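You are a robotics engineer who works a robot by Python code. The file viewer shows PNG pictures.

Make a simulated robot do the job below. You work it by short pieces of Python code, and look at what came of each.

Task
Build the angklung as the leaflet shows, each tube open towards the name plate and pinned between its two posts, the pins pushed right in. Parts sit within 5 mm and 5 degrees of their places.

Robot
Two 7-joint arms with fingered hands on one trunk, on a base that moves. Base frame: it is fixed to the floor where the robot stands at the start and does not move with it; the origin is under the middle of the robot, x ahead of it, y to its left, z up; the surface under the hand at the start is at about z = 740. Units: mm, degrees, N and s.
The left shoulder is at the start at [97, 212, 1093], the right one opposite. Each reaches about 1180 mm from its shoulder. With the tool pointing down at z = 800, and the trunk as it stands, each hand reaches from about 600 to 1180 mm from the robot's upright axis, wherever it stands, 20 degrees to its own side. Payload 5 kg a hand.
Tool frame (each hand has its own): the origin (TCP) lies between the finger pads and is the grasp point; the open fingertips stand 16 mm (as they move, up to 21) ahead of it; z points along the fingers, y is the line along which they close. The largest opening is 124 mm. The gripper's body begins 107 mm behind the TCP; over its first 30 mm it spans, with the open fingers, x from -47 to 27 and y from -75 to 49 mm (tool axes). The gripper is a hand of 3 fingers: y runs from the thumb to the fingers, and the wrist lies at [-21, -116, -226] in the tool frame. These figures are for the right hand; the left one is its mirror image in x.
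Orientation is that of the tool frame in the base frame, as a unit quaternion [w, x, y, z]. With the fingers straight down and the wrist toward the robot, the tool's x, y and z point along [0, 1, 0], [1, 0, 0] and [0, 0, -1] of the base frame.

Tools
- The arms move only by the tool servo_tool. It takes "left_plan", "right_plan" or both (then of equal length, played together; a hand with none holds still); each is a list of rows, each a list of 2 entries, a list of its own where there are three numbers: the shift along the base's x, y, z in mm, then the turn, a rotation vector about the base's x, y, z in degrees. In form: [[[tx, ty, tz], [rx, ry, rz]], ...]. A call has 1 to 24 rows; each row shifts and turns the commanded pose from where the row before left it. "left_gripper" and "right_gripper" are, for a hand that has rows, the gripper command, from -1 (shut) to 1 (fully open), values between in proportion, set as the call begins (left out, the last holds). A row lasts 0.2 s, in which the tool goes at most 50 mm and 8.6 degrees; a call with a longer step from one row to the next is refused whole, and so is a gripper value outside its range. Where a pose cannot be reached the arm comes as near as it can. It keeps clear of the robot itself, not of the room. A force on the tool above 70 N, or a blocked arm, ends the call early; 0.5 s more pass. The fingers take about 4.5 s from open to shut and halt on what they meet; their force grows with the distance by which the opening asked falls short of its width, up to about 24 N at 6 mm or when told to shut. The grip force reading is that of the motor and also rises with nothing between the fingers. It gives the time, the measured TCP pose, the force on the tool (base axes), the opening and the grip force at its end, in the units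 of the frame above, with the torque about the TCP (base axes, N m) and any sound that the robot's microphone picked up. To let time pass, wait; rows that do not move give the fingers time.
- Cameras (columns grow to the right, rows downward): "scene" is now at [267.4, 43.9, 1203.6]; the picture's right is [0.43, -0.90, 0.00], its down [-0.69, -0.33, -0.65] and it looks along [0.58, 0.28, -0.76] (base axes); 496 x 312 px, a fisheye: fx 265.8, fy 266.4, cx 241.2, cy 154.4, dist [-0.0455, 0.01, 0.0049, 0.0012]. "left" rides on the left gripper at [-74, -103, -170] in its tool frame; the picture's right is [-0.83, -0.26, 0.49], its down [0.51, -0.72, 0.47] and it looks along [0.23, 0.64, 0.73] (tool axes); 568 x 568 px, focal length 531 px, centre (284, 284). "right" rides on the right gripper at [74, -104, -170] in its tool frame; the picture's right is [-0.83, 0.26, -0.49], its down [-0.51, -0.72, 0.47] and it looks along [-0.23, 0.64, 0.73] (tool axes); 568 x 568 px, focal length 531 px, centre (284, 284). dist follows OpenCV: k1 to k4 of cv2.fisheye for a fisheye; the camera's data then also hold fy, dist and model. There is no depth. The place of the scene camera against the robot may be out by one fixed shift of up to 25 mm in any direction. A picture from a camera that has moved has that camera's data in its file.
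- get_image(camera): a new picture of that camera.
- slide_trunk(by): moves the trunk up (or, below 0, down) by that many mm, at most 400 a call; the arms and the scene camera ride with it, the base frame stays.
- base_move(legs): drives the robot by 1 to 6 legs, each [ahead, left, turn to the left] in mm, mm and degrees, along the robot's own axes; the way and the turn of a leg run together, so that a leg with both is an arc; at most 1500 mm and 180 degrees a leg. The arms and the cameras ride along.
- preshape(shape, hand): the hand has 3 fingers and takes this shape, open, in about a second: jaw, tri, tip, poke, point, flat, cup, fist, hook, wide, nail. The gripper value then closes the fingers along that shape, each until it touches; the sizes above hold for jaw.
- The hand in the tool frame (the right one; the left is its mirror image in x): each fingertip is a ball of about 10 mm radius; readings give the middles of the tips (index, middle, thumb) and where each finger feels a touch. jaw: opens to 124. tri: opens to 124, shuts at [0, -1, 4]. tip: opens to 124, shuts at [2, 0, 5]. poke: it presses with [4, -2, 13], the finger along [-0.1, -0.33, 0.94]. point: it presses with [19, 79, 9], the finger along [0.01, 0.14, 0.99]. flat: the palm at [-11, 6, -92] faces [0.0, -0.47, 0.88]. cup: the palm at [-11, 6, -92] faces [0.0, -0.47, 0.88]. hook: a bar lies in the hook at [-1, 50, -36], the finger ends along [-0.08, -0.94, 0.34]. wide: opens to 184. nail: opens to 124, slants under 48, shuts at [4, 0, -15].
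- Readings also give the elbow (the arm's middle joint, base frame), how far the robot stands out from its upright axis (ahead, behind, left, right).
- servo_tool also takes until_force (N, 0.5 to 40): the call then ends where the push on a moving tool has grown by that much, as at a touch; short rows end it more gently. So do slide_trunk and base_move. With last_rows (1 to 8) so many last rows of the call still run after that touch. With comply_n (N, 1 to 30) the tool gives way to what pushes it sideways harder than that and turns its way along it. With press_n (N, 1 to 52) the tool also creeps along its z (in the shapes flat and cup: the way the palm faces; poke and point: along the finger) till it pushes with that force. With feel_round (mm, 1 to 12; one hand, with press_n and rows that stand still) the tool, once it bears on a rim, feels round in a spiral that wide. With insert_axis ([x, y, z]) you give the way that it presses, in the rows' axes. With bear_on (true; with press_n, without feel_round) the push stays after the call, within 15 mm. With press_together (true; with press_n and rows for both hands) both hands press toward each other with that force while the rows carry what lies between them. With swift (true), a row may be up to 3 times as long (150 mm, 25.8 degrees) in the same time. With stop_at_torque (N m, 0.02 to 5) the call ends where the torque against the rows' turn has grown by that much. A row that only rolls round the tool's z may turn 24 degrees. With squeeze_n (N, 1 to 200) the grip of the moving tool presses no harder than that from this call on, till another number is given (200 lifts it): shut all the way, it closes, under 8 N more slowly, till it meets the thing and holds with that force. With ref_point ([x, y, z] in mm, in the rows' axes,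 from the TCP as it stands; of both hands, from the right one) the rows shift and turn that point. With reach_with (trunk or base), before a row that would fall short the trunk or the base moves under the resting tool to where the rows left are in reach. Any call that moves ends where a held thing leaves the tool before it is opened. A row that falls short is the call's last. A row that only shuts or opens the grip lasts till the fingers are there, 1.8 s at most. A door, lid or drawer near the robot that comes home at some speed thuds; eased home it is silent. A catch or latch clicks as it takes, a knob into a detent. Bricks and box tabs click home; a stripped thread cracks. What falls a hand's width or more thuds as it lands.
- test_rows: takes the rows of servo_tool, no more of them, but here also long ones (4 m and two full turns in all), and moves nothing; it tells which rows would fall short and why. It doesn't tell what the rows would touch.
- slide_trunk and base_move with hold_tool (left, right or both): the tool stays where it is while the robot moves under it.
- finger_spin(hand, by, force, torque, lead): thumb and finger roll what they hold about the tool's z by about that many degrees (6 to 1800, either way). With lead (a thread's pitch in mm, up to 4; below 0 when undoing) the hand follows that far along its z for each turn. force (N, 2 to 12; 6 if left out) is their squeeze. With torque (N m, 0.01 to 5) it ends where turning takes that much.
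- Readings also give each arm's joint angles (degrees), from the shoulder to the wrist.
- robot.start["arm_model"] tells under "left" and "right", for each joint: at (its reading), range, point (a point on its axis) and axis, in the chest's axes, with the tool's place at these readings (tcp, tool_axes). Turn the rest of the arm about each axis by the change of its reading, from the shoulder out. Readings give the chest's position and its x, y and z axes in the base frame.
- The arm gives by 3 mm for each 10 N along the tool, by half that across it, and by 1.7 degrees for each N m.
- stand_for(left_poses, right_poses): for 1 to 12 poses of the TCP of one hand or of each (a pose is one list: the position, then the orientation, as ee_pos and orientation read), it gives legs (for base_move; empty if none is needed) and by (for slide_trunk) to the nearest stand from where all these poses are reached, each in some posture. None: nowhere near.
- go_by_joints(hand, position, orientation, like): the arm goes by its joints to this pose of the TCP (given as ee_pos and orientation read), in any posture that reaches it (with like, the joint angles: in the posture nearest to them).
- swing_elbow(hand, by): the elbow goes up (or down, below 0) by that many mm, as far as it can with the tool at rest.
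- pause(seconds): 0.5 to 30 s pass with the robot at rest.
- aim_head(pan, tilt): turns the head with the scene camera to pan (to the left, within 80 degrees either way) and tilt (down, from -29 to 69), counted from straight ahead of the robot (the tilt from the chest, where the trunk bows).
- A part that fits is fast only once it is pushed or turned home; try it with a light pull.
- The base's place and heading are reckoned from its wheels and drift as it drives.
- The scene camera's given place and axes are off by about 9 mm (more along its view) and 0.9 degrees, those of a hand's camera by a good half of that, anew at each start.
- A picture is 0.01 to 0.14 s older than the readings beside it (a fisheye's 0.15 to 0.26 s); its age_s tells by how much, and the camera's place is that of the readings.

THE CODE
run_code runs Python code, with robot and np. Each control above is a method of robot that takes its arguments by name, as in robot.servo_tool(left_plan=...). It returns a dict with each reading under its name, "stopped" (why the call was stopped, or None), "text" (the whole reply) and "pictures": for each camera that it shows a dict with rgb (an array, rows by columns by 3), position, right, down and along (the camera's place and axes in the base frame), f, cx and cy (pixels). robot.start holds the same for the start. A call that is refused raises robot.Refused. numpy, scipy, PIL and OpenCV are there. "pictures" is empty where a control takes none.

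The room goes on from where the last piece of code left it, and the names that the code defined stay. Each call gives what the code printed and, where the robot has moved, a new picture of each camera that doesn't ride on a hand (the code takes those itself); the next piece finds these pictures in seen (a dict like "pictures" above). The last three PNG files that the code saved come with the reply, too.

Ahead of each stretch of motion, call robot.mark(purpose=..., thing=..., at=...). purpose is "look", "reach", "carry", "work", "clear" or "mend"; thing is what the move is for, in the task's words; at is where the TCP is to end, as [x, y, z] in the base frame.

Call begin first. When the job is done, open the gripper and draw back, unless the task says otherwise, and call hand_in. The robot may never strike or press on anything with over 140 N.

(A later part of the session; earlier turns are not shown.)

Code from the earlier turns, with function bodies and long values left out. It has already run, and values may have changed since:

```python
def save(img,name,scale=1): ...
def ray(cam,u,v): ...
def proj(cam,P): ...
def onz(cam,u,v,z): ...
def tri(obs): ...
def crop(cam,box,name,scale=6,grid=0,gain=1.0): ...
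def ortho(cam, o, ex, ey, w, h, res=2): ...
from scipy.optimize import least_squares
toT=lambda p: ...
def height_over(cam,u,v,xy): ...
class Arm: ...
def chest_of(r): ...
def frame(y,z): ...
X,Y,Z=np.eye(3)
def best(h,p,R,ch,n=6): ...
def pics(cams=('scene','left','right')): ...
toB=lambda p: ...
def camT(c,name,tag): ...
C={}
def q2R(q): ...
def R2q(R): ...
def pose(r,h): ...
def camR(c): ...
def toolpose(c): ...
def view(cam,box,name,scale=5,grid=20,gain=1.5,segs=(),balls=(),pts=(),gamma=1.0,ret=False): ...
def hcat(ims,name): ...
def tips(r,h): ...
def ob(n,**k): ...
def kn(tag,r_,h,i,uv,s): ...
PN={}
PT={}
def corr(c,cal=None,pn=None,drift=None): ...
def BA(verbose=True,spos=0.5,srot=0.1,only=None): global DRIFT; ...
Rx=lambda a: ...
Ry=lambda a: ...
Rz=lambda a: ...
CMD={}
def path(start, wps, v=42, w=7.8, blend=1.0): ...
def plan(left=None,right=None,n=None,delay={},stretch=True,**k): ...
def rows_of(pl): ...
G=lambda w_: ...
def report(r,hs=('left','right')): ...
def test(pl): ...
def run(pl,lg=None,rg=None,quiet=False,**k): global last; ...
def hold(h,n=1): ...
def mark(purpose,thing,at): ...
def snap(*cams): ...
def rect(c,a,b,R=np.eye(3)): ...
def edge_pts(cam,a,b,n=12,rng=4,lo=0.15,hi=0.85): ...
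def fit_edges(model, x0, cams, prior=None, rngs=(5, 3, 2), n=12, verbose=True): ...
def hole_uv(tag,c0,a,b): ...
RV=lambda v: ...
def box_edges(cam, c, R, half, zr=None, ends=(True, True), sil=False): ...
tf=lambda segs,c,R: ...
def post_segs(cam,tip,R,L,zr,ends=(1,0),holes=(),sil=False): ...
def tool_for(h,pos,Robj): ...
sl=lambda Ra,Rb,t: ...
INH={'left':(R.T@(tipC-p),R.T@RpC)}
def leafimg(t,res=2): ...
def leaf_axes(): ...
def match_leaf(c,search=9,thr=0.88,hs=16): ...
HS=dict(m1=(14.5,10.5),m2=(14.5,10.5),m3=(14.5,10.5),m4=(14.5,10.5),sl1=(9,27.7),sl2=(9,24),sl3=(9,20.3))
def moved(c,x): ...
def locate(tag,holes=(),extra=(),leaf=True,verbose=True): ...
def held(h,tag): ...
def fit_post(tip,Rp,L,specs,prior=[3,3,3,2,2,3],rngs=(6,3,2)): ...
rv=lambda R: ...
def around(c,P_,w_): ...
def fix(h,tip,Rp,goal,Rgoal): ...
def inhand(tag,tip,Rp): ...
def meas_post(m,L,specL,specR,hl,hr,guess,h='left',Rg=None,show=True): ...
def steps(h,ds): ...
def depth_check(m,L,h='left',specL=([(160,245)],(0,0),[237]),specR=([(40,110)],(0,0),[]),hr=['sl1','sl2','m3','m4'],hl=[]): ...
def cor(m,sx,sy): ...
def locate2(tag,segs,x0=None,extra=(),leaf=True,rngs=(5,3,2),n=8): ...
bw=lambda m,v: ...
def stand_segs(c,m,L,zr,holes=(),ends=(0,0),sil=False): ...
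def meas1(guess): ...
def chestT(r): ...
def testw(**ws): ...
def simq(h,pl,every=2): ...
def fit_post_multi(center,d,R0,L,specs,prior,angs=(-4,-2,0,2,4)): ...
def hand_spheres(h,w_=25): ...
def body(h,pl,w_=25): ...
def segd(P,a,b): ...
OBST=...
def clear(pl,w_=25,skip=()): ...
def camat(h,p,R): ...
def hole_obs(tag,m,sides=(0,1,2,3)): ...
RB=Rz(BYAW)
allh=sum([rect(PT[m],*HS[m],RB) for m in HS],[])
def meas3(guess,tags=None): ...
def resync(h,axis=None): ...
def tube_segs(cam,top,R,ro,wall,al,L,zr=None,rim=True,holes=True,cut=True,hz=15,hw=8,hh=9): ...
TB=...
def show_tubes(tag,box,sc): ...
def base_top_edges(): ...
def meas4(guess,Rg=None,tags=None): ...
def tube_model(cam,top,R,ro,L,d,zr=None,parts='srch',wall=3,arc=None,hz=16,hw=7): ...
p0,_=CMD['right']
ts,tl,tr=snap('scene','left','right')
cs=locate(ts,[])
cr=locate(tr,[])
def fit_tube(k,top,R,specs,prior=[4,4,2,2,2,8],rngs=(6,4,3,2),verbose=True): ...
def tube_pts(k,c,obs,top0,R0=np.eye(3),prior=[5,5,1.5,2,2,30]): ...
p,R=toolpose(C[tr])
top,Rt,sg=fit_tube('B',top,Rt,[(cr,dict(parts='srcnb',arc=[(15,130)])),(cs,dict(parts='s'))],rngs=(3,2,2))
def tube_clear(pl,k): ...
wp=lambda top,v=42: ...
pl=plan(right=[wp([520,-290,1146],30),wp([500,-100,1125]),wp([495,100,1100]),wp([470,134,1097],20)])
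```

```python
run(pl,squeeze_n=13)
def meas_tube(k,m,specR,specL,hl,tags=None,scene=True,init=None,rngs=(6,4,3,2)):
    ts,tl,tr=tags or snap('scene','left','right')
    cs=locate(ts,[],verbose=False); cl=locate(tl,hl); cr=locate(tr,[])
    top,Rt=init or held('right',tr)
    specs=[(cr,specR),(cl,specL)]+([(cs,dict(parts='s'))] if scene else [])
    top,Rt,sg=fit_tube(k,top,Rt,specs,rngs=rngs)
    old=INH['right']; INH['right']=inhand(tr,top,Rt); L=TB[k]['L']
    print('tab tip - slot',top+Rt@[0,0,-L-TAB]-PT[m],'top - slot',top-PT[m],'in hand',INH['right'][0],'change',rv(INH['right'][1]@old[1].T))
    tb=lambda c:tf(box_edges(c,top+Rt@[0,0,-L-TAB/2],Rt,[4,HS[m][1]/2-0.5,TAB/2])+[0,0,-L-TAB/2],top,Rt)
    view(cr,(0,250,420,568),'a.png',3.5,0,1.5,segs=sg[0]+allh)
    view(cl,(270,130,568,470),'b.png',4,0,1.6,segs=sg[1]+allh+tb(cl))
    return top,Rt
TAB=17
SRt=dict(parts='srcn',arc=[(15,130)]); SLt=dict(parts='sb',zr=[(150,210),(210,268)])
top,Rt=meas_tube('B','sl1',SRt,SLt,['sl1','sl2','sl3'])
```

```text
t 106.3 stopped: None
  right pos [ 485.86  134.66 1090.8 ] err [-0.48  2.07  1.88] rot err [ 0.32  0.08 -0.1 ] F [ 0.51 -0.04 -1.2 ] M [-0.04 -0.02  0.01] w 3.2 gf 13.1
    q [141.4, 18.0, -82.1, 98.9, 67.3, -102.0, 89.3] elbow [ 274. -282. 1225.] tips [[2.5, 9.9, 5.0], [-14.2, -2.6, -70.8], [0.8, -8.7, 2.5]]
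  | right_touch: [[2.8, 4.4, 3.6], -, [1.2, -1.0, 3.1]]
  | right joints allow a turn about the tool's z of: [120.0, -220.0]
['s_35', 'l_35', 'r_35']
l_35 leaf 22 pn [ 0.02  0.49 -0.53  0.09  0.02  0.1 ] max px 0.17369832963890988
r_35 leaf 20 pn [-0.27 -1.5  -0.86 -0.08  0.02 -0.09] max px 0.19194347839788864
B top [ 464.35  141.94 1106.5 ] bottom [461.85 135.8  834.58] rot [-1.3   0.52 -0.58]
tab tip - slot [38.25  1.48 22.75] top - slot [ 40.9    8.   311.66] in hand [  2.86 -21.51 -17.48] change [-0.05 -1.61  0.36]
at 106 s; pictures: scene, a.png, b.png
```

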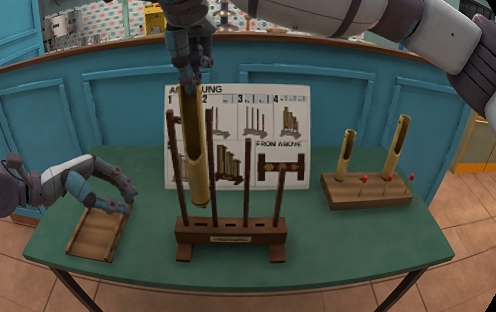

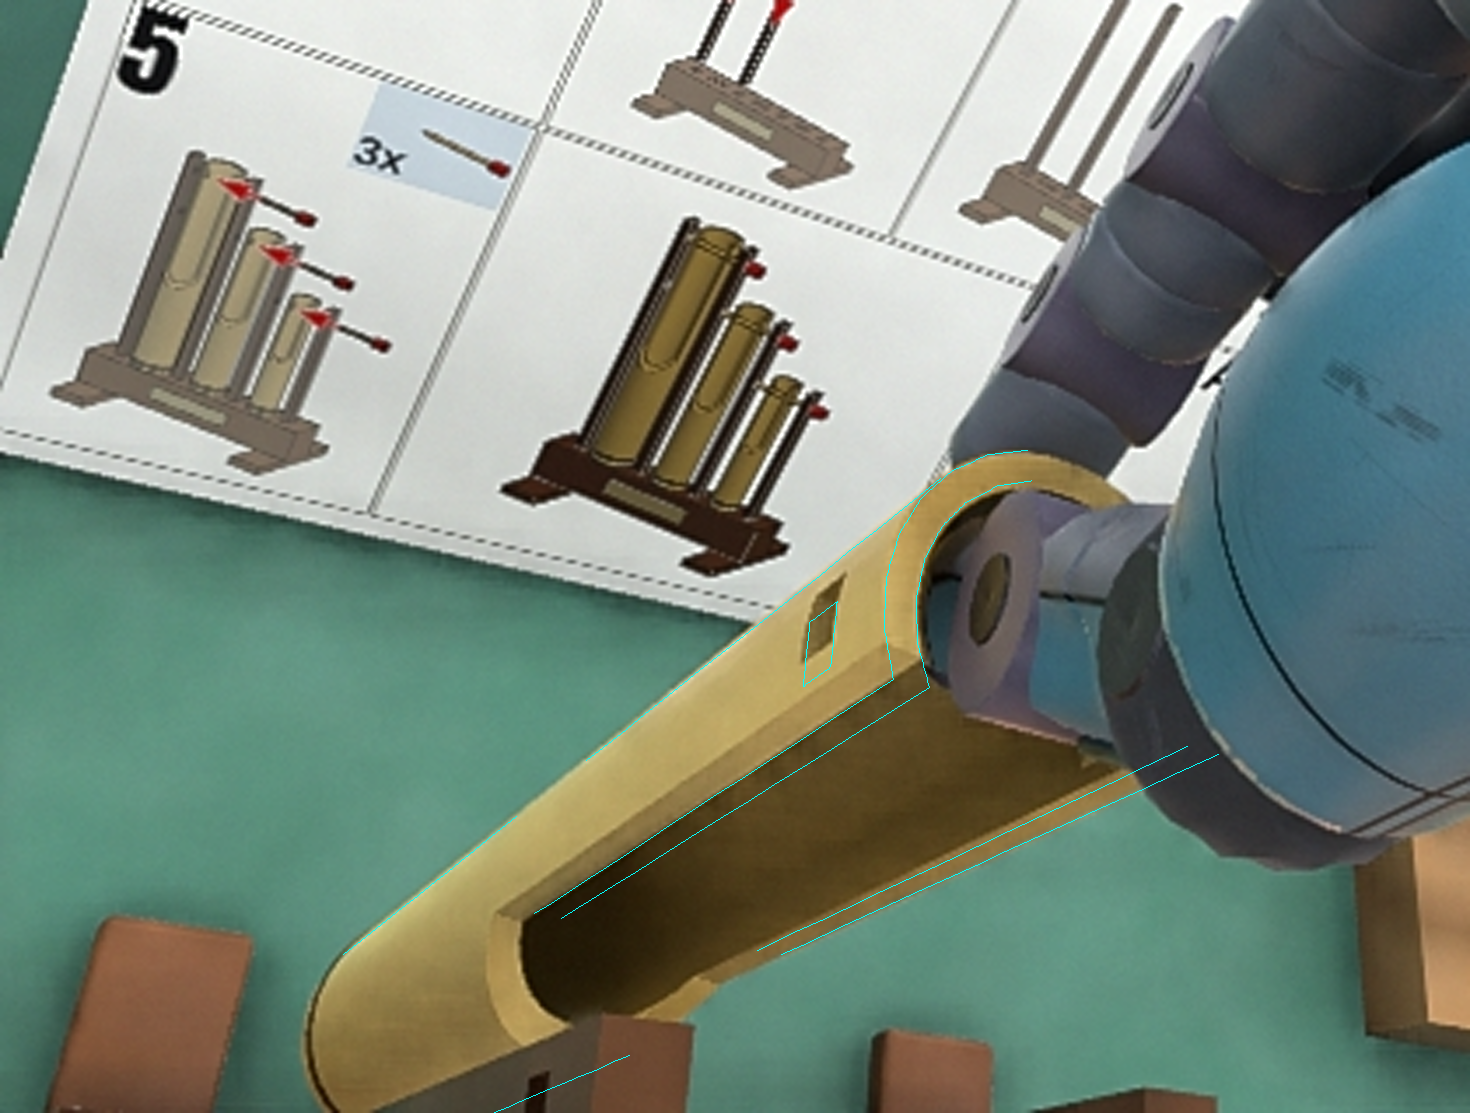

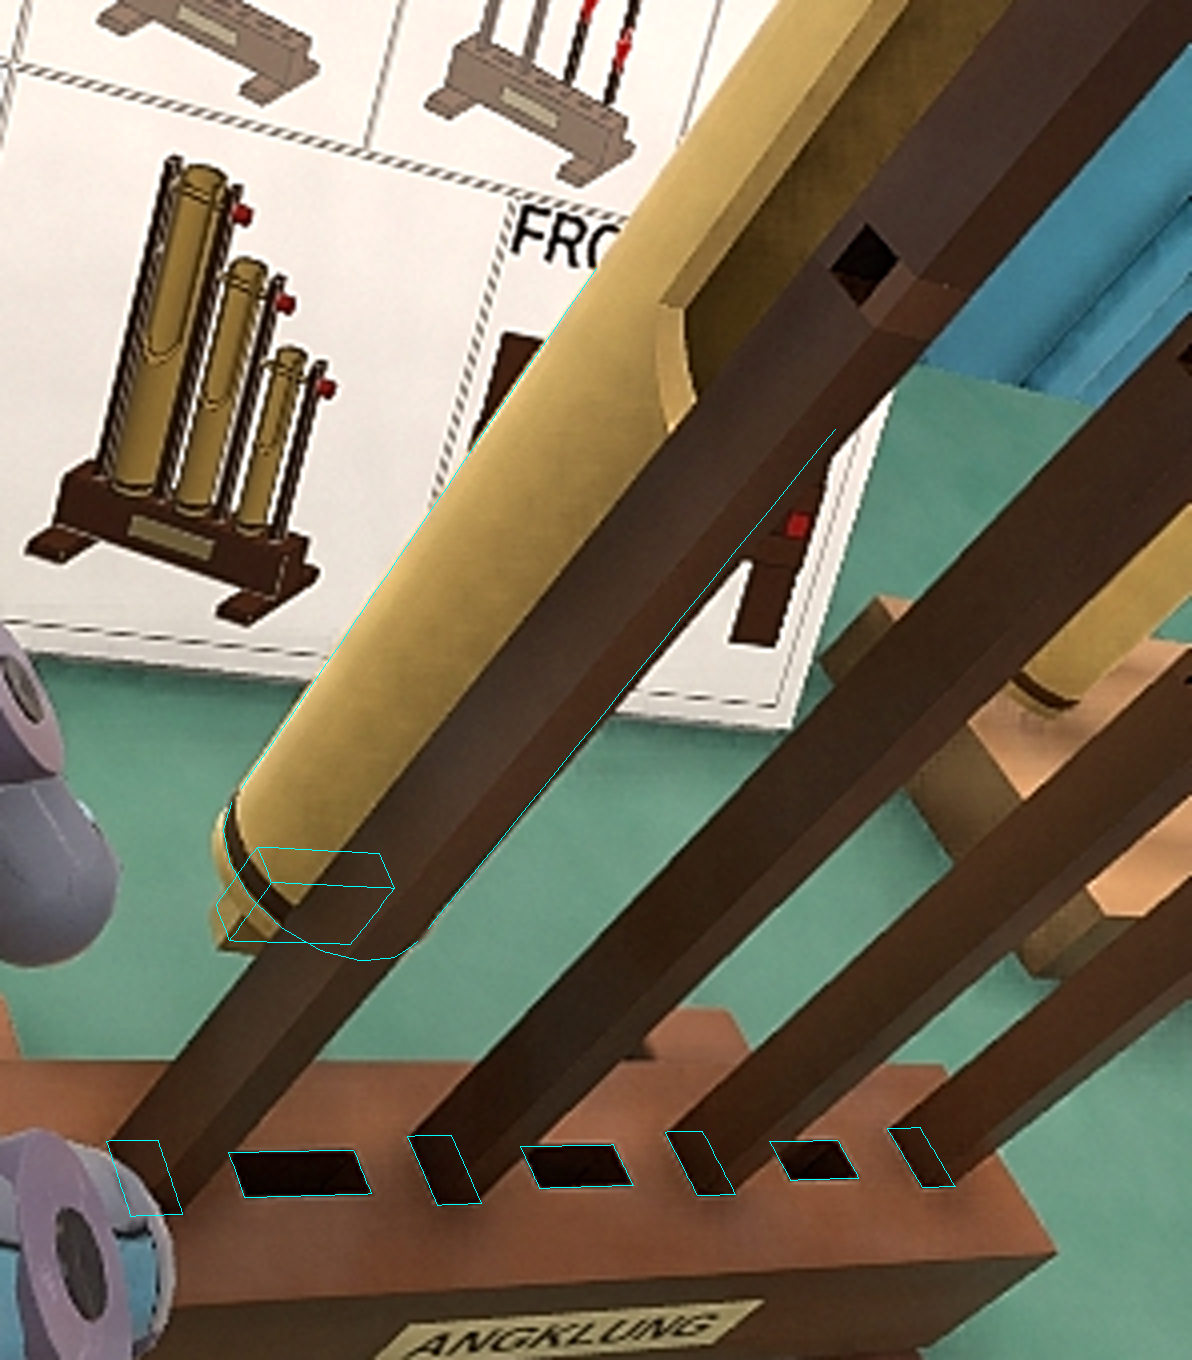

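```python
def fit_tube(k,top,R,specs,prior=[3,3,.15,2,2,8],rngs=(6,4,3,2),verbose=True,yaws=(0,)):
    t=TB[k]; bst=None
    for a in yaws:
        Ri=R@Rz(a); ti=top+R@[t['ro']-2,0,0]-Ri@[t['ro']-2,0,0]; x=np.zeros(6)
        sg=[tube_model(c,ti,Ri,t['ro'],t['L'],t['d'],wall=t['wall'],hw=7.6,**kw) for c,kw in specs]
        x=fit_edges(lambda x,i:tf(sg[i],ti+x[:3],RV(x[3:6])@Ri),x,[s[0] for s in specs],prior=prior,rngs=rngs,n=6,verbose=False)
        ti,Ri=ti+x[:3],RV(x[3:6])@Ri
        sc=np.mean([np.sqrt(e[2]) for s,sp in zip(sg,specs) for a_,b_ in tf(s,ti,Ri) for e in edge_pts(sp[0],a_,b_,n=6,rng=0.3)])
        if bst is None or sc>bst[0]: bst=(sc,ti,Ri,[tf(s,ti,Ri) for s in sg])
    sc,top,R,sg=bst
    if verbose: print(k,'score',round(sc,2),'top',top,'bottom',top+R@[0,0,-t['L']],'rot',rv(R@RB.T))
    return top,R,sg
def meas_tube(k,m,specR,specL,hl,tags=None,scene=True,init=None,rngs=(6,4,3,2),yaws=(0,),boxL=(270,130,568,470),scL=4):
    ts,tl,tr=tags or snap('scene','left','right')
    cs=locate(ts,[],verbose=False); cl=locate(tl,hl); cr=locate(tr,[])
    top,Rt=init or held('right',tr)
    specs=[(cr,specR)]+([(cl,specL)] if specL else [])+([(cs,dict(parts='s'))] if scene else [])
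    top,Rt,sg=fit_tube(k,top,Rt,specs,rngs=rngs,yaws=yaws)
    old=INH['right']; INH['right']=inhand(tr,top,Rt); L=TB[k]['L']; t=TB[k]
    print('tab tip - slot',top+Rt@[0,0,-L-TAB]-PT[m],'top - slot',top-PT[m],'in hand',INH['right'][0],'change',rv(INH['right'][1]@old[1].T))
    tb=lambda c:tf(box_edges(c,top+Rt@[0,0,-L-TAB/2],Rt,[4,HS[m][1]/2-0.5,TAB/2])+[0,0,-L-TAB/2],top,Rt)
    view(cr,(0,250,420,568),'a.png',3.5,0,1.5,segs=sg[0]+allh)
    view(cl,boxL,'b.png',scL,0,1.6,segs=tf(tube_model(cl,top,Rt,t['ro'],L,t['d'],wall=t['wall'],parts='sbc'),top,Rt)+allh+tb(cl))
    return top,Rt
cr=corr('r_35'); p,R=toolpose(moved(C['r_35'],PN['r_35']))
ini=tube_pts('B',cr,dict(li=(263.5,439),lo=(255.5,434),hl=(235,426.5),bot=(118,545)),p+R@[0,-17,-8.7],prior=[5,5,.2,2,2,30])
top,Rt=meas_tube('B','sl1',SRt,None,['sl1','sl2','sl3'],tags=('s_35','l_35','r_35'),init=ini,rngs=(3,2,2))
```

```text
l_35 leaf 22 pn [ 0.02  0.49 -0.53  0.09  0.02  0.1 ] max px 0.17369832963890988
r_35 leaf 20 pn [-0.27 -1.5  -0.86 -0.08  0.02 -0.09] max px 0.19194347839788864
B score 2.33 top [ 468.31  138.26 1097.98] bottom [463.07 134.83 826.05] rot [-0.8   1.05 -8.14]
tab tip - slot [39.3   0.68 14.22] top - slot [ 44.87   4.32 303.14] in hand [  0.24 -17.05  -8.81] change [0.54 0.1  7.58]
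at 106 s; pictures: a.png, b.png
```

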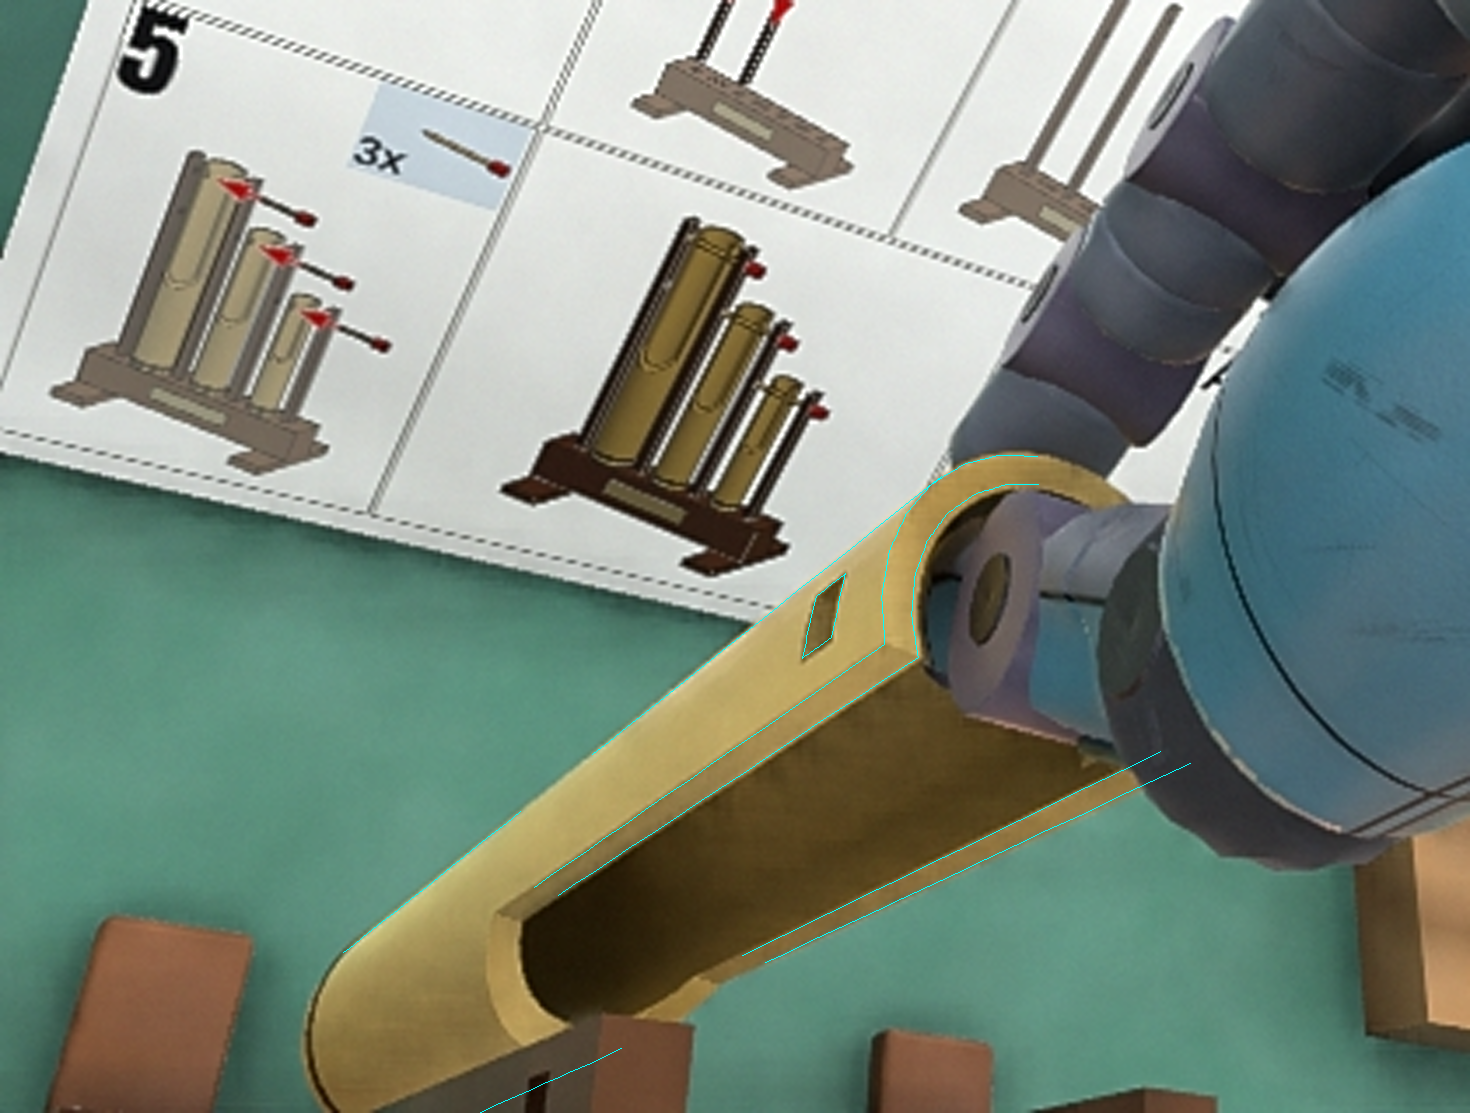

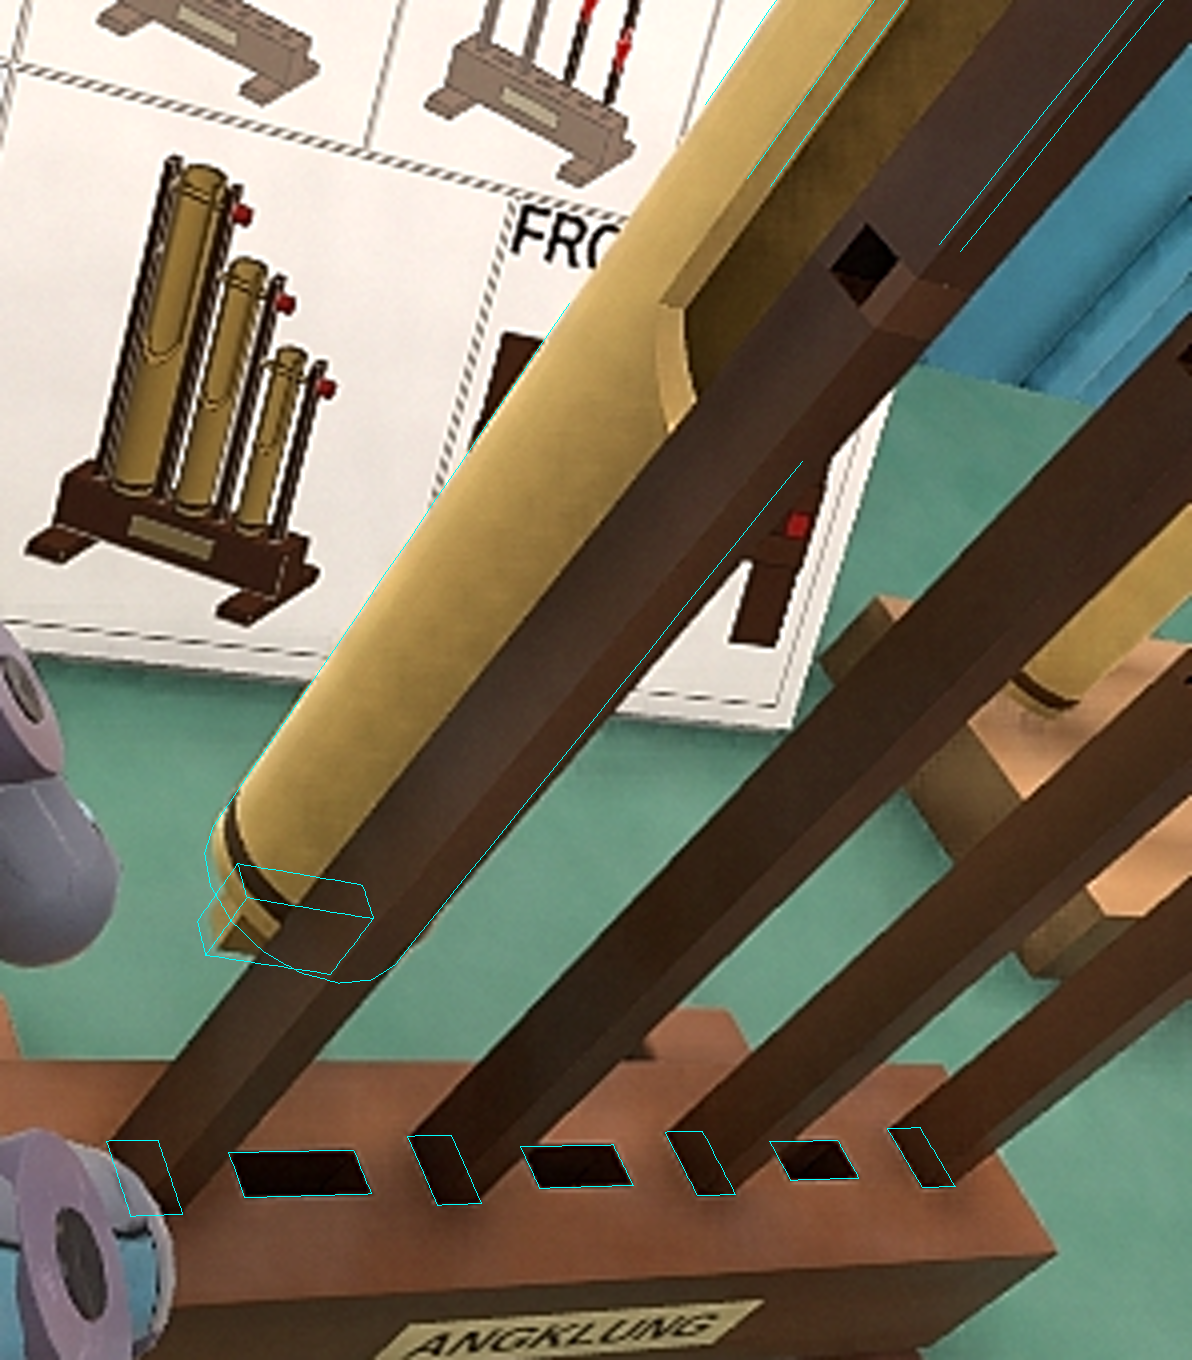

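```python
TB['B']['L']=270; TB['M']['L']=215; TB['S']['L']=160; TAB=16
g=PT['sl1']+[0,0,286+5]
pl=plan(right=[fix('right',top,Rt,g+[25,0,8],RB)+(12,),fix('right',top,Rt,g,RB)+(9,)]); clear(pl,4)
run(pl)
SLt=dict(parts='sb',zr=[(215,245),(245,268)])
top,Rt=meas_tube('B','sl1',SRt,None,[],yaws=(-3,0,3),rngs=(4,3,2),boxL=(280,330,440,460),scL=9)
```

```text
right [(15, 'p2', 7, 10), (18, 'p1', 7, 10), (88, 'p3', 7, 1), (172, 'p4', 7, 1)]
arms 179.0 (np.int64(7), np.int64(2), np.int64(10))
t 107.9 stopped: None
  right pos [ 441.78  132.15 1076.2 ] err [-0.46  1.12 -0.85] rot err [ 0.23  0.38 -0.43] F [ 0.77  0.51 -1.6 ] M [ 0.04 -0.02  0.01] w 3.6 gf 12.8
    q [140.4, 21.9, -81.0, 108.0, 67.4, -99.0, 88.2] elbow [ 268. -311. 1214.] tips [[2.5, 9.9, 5.0], [-14.2, -2.6, -70.8], [0.8, -8.7, 2.5]]
  | right_touch: [[1.9, 2.7, 4.5], -, [0.7, -2.3, 2.9]]
  | right joints allow a turn about the tool's z of: [110.0, -230.0]
['s_36', 'l_36', 'r_36']
l_36 leaf 23 pn [-0.41  0.33 -0.28  0.12  0.02  0.13] max px 3.213944543676803
r_36 leaf 18 pn [-0.03 -0.59 -0.6  -0.07  0.08 -0.03] max px 0.20384018635613188
B score 2.22 top [ 425.12  132.85 1085.32] bottom [428.54 127.52 815.4 ] rot [-1.12 -0.74 -1.48]
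tab tip - slot [ 5.29 -6.74  4.56] top - slot [  1.67  -1.09 290.48] in hand [  0.34 -17.16  -8.87] change [-0.96 -1.08  1.28]
at 108 s; pictures: scene, a.png, b.png
```

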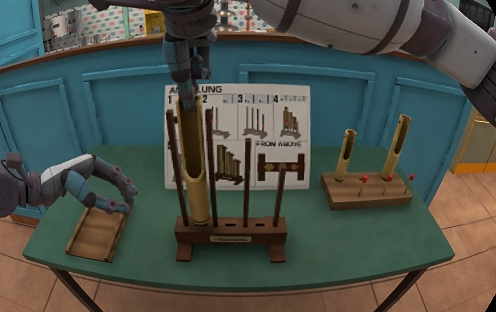

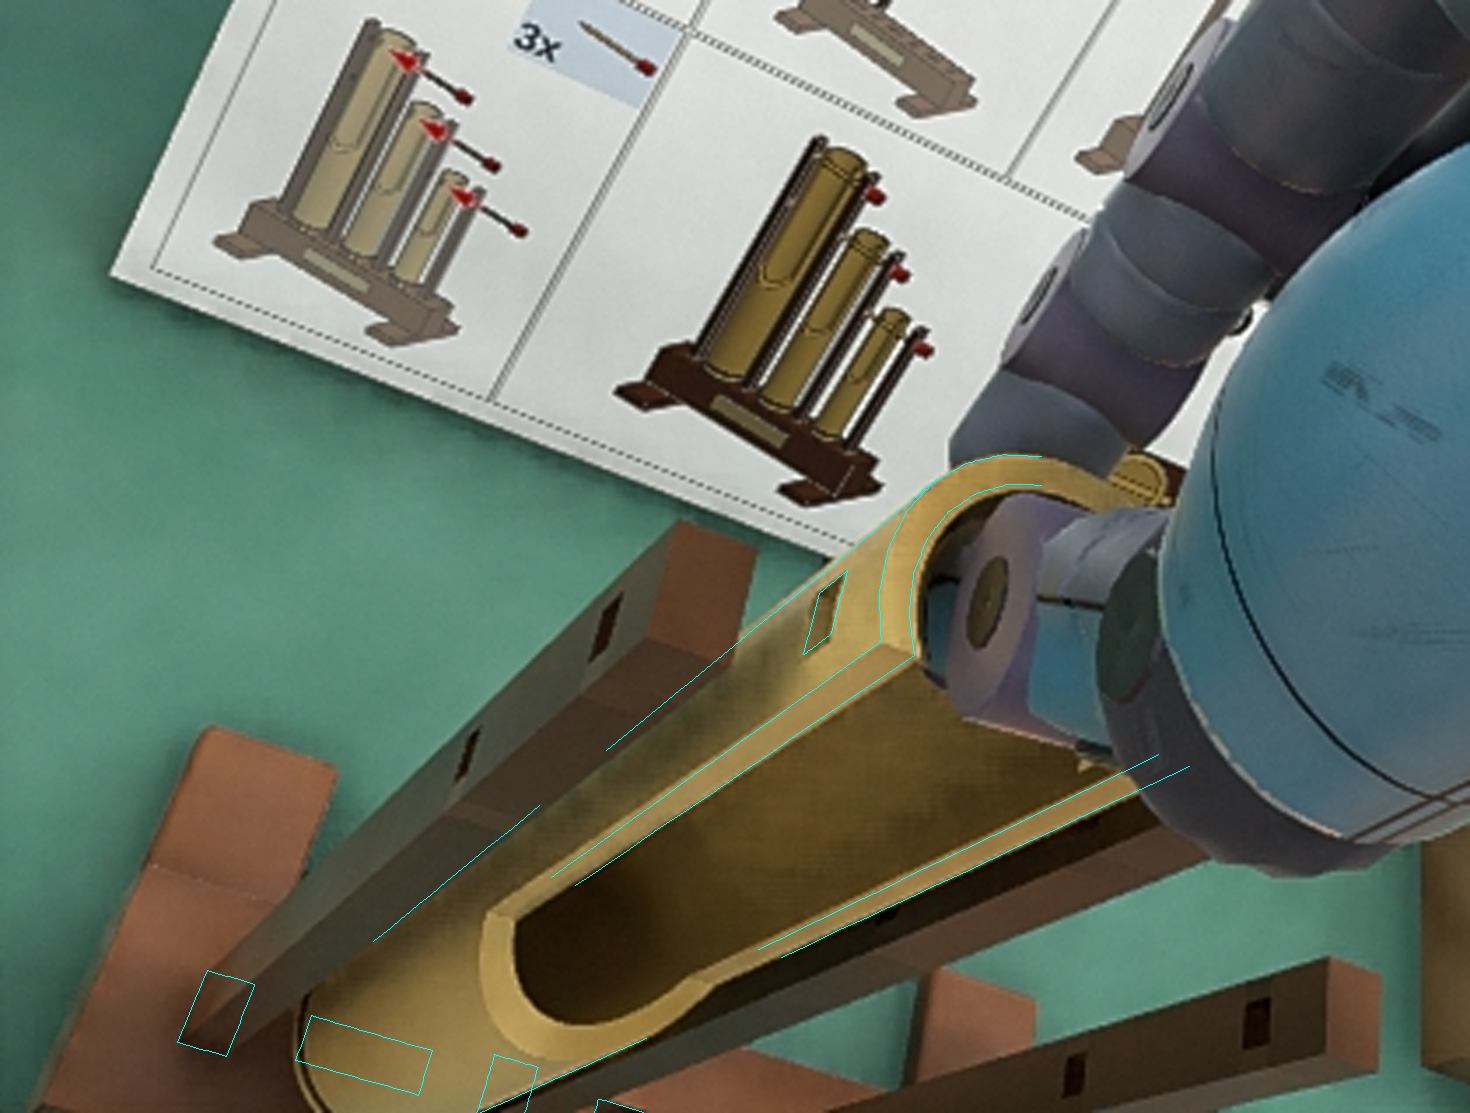

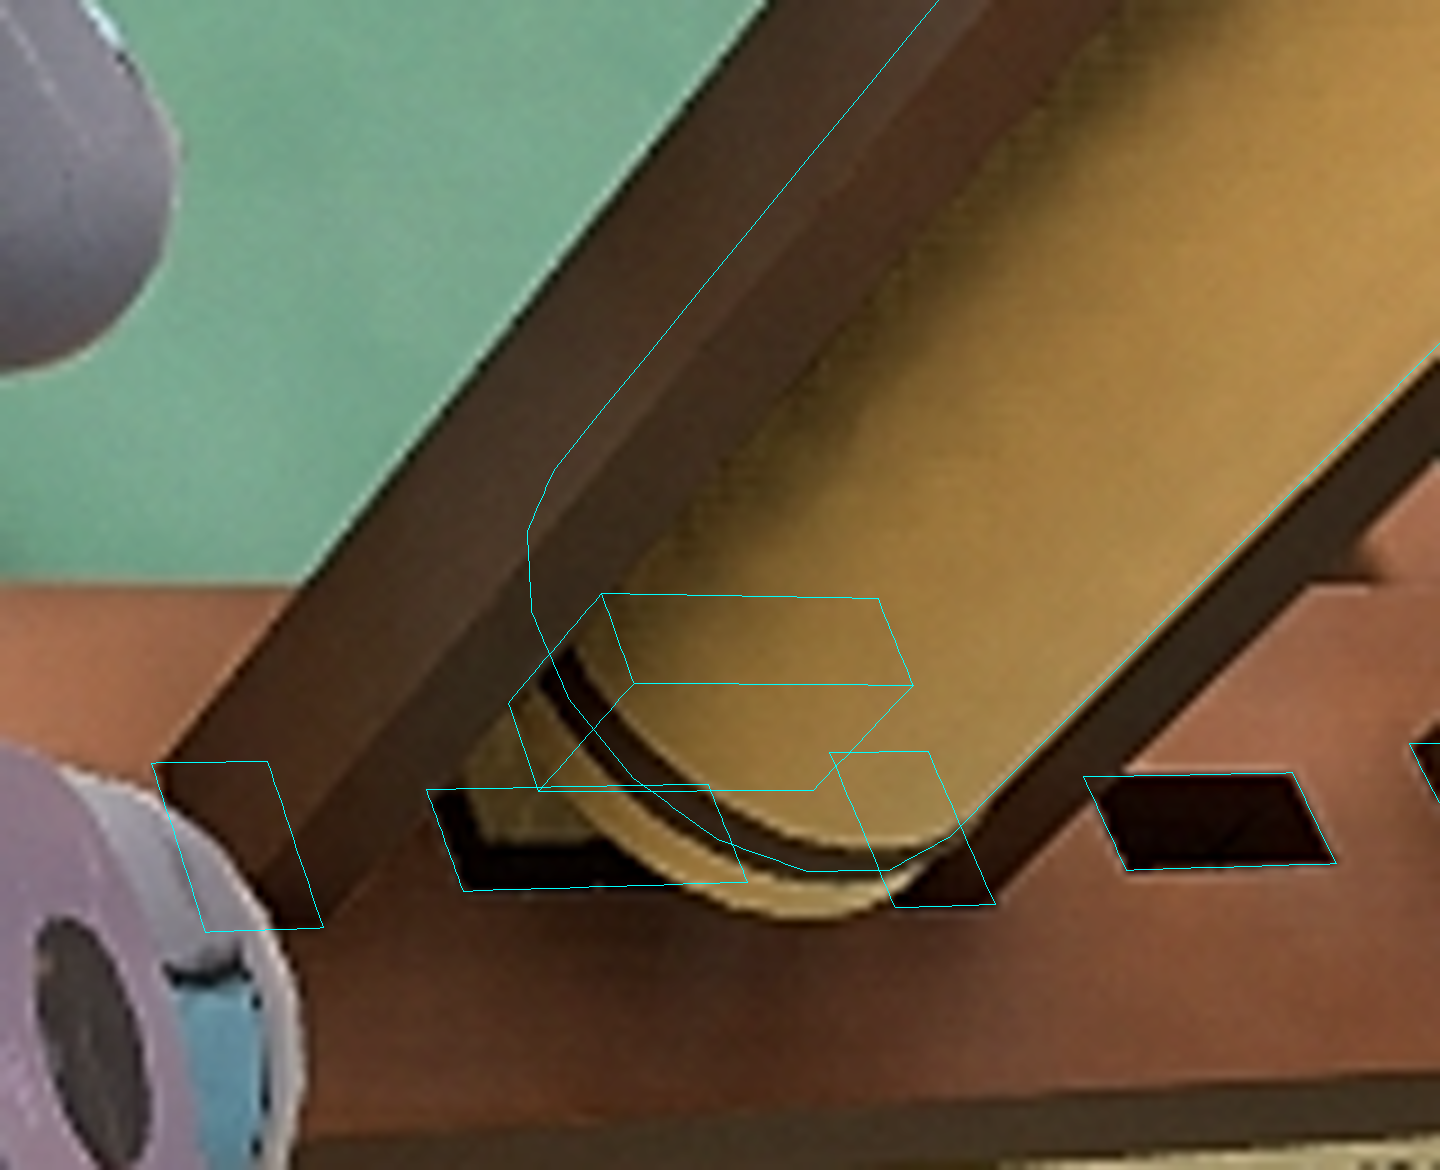

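```python
_tm=tube_model
def tube_model(cam,top,R,ro,L,d,zr=None,parts='srch',wall=3,arc=None,hz=16,hw=7,sides=(-1,1),barc=(-1,1)):
    S_=list(_tm(cam,top,R,ro,L,d,None,parts.replace('s','').replace('b',''),wall,arc,hz,hw))
    o=R.T@(cam['position']-top); az=np.arctan2(o[1],o[0]); dd=np.arccos(min(1,ro/np.hypot(o[0],o[1])))
    P_=lambda r_,a,z:[r_*np.cos(a),r_*np.sin(a),z]; A=lambda r_:np.arccos(-d/r_)
    if 's' in parts:
        for z0,z1 in (zr or [(0,L*0.42),(L*0.55,L)]):
            for s in sides:
                a=(az+s*dd+np.pi)%(2*np.pi)-np.pi
                if z1<L*0.5: a=np.clip(a,-A(ro),A(ro))
                S_.append((P_(ro,a,-z0),P_(ro,a,-z1)))
    if 'b' in parts:
        aa=np.linspace(az+barc[0]*dd,az+barc[1]*dd,9); S_+=[(P_(ro,aa[i],-L),P_(ro,aa[i+1],-L)) for i in range(8)]
    if 'm' in parts:
        r_=ro-wall; aa=np.linspace(A(r_),2*np.pi-A(r_),9); S_+=[(P_(r_,aa[i],-L*CUT),P_(r_,aa[i+1],-L*CUT)) for i in range(8)]
    return np.array(S_,float)
CUT=0.5
print(tri([(corr('r_35'),141.7,510.3),(corr('l_35'),270+662/4-.5,130+303/4-.5)]), 1098-135)
SRt=dict(parts='rcnm',arc=[(15,130)]); SLt=dict(parts='sb',zr=[(215,245),(245,262)],sides=(1,),barc=(-0.1,0.95))
top,Rt=meas_tube('B','sl1',SRt,SLt,[],tags=('s_36','l_36','r_36'),init=(top,RB),scene=False,rngs=(4,3,2),boxL=(280,330,440,460),scL=9)
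```

```text
(array([460.84, 155.34, 962.38]), [array([0.1, 0.2]), array([-0.2, -0.1])]) 963
l_36 leaf 23 pn [-0.41  0.33 -0.28  0.12  0.02  0.13] max px 3.213944543676803
r_36 leaf 18 pn [-0.03 -0.59 -0.6  -0.07  0.08 -0.03] max px 0.20384018635613188
B score 2.63 top [ 422.37  134.78 1090.02] bottom [422.35 137.74 820.04] rot [0.63 0.   0.41]
tab tip - slot [-1.1   3.97  9.2 ] top - slot [ -1.08   0.84 295.18] in hand [  2.06 -19.88 -13.67] change [ 0.95  1.75 -1.8 ]
at 108 s; pictures: a.png, b.png
```

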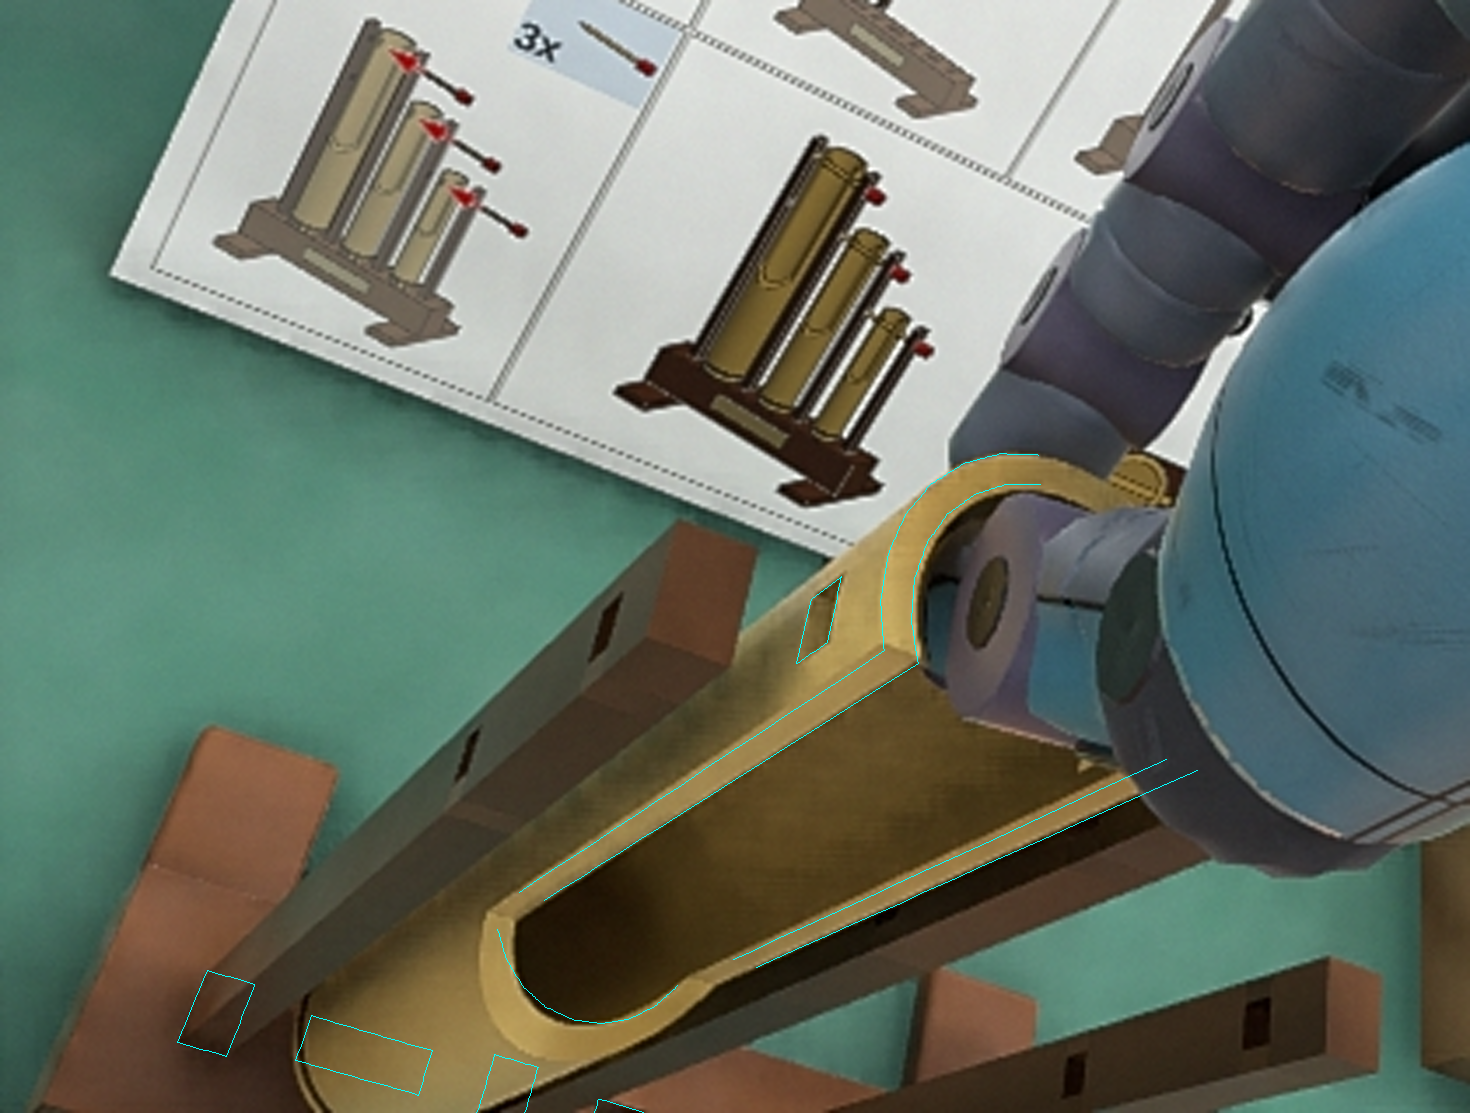

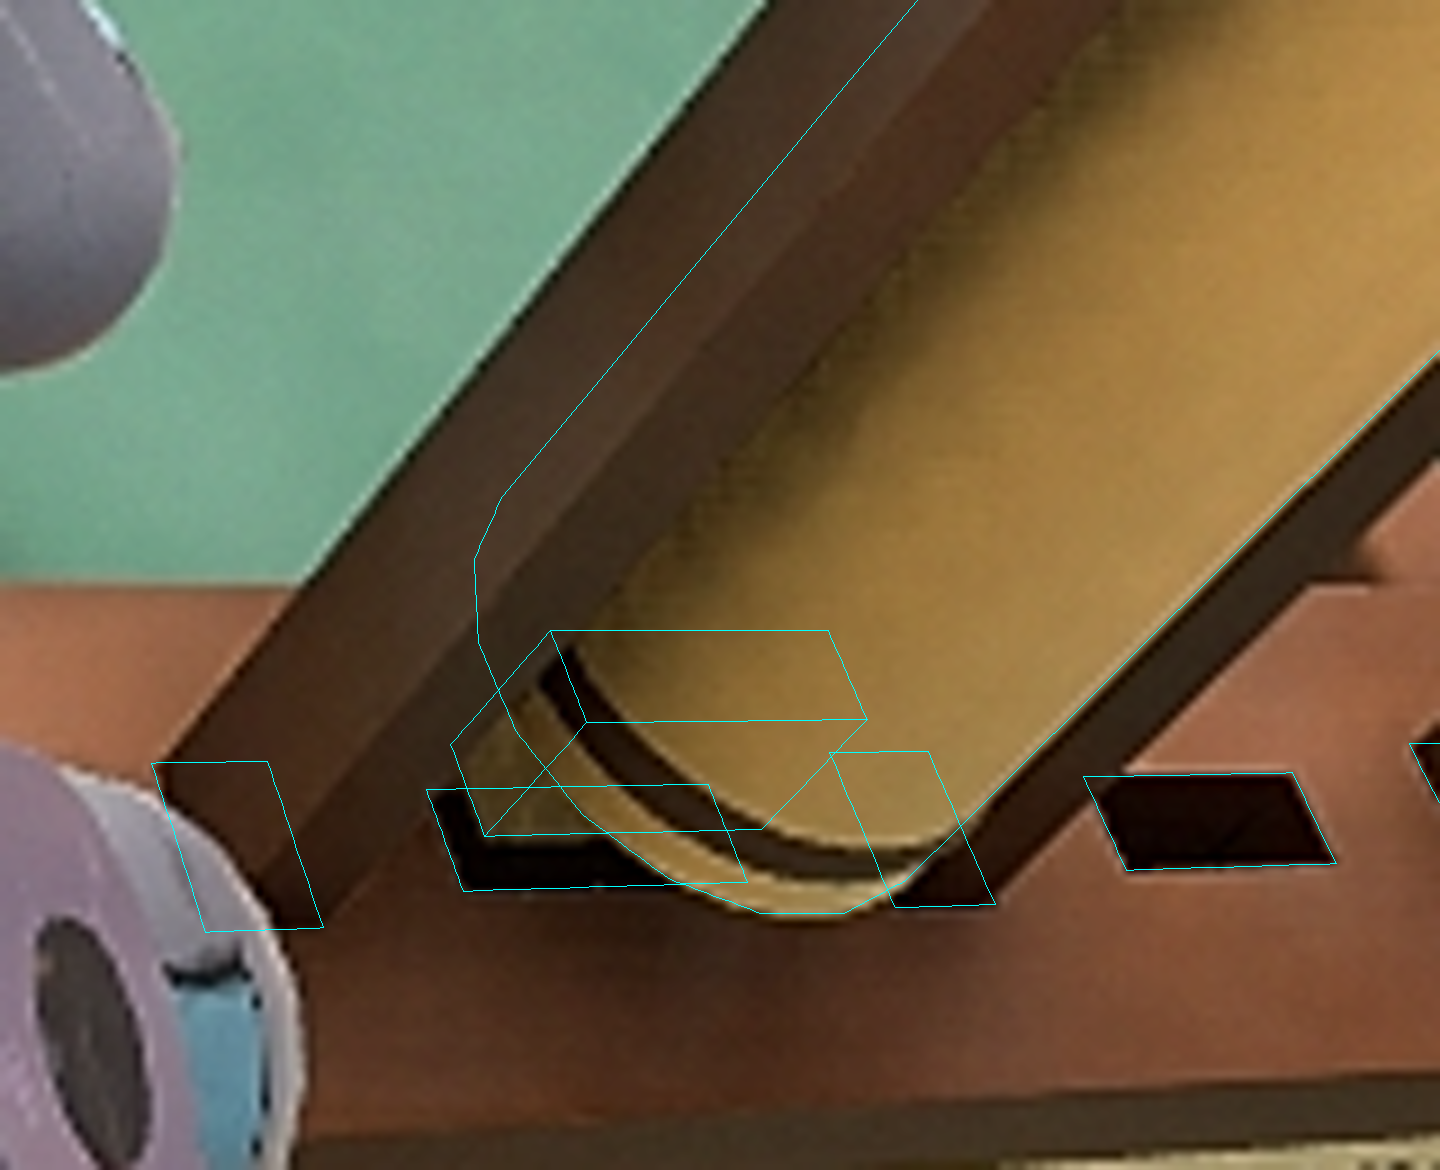

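```python
def fit_tube(k,top,R,specs,prior=[3,3,1,2,2,8],rngs=(6,4,3,2),verbose=True,yaws=(0,)):
    t=TB[k]; bst=None; mk=np.array([1,1,0.])
    for a in yaws:
        Ri=R@Rz(a); ti=top+R@[t['ro']-2,0,0]-Ri@[t['ro']-2,0,0]; x=np.zeros(6)
        sg=[tube_model(c,ti,Ri,t['ro'],t['L'],t['d'],wall=t['wall'],hw=7.6,**kw) for c,kw in specs]
        x=fit_edges(lambda x,i:tf(sg[i],ti+x[:3]*mk,RV(x[3:6])@Ri),x,[s[0] for s in specs],prior=prior,rngs=rngs,n=6,verbose=False)
        ti,Ri=ti+x[:3]*mk,RV(x[3:6])@Ri
        sc=np.mean([np.sqrt(e[2]) for s,sp in zip(sg,specs) for a_,b_ in tf(s,ti,Ri) for e in edge_pts(sp[0],a_,b_,n=6,rng=0.3)])
        if bst is None or sc>bst[0]: bst=(sc,ti,Ri,[tf(s,ti,Ri) for s in sg])
    sc,top,R,sg=bst
    if verbose: print(k,'score',round(sc,2),'top',top,'bottom',top+R@[0,0,-t['L']],'rot',rv(R@RB.T))
    return top,R,sg
SRt=dict(parts='rcn',arc=[(15,130)])
ims=[]
for L in (272,270):
    TB['B']['L']=L
    top,Rt=meas_tube('B','sl1',SRt,SLt,[],tags=('s_36','l_36','r_36'),init=(np.array([425.1,132.85,1085.3]),RB),scene=False,rngs=(3,2,2),boxL=(280,330,440,460),scL=9)
    cr=corr('r_36'); t=TB['B']
    ims.append(view(cr,(45,510,125,568),'',10,0,2.2,segs=allh+tf(tube_model(cr,top,Rt,t['ro'],L,t['d'],parts='b'),top,Rt),ret=True))
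hcat(ims,'c.png'); print(PT['blkFL'],PT['blkBL'],PT['bigHL'])
```

```text
l_36 leaf 23 pn [-0.41  0.33 -0.28  0.12  0.02  0.13] max px 3.213944543676803
r_36 leaf 18 pn [-0.03 -0.59 -0.6  -0.07  0.08 -0.03] max px 0.20384018635613188
B score 2.62 top [ 425.05  132.91 1085.3 ] bottom [426.05 131.35 813.31] rot [-0.33 -0.21 -0.77]
tab tip - slot [ 2.66 -2.69  2.47] top - slot [  1.6   -1.03 290.46] in hand [  0.4  -17.24  -8.85] change [-0.33 -0.98  1.14]
l_36 leaf 23 pn [-0.41  0.33 -0.28  0.12  0.02  0.13] max px 3.213944543676803
r_36 leaf 18 pn [-0.03 -0.59 -0.6  -0.07  0.08 -0.03] max px 0.20384018635613188
B score 2.65 top [ 424.97  132.95 1085.3 ] bottom [424.9 133.2 815.3] rot [ 0.05  0.02 -0.45]
tab tip - slot [ 1.44 -0.73  4.46] top - slot [  1.52  -0.99 290.46] in hand [  0.43 -17.32  -8.85] change [ 0.27  0.37 -0.3 ]
[ 516.18 -201.59  770.12] [ 643.31 -200.19  772.37] [ 609.29 -308.55 1027.32]
at 108 s; pictures: a.png, b.png, c.png
```

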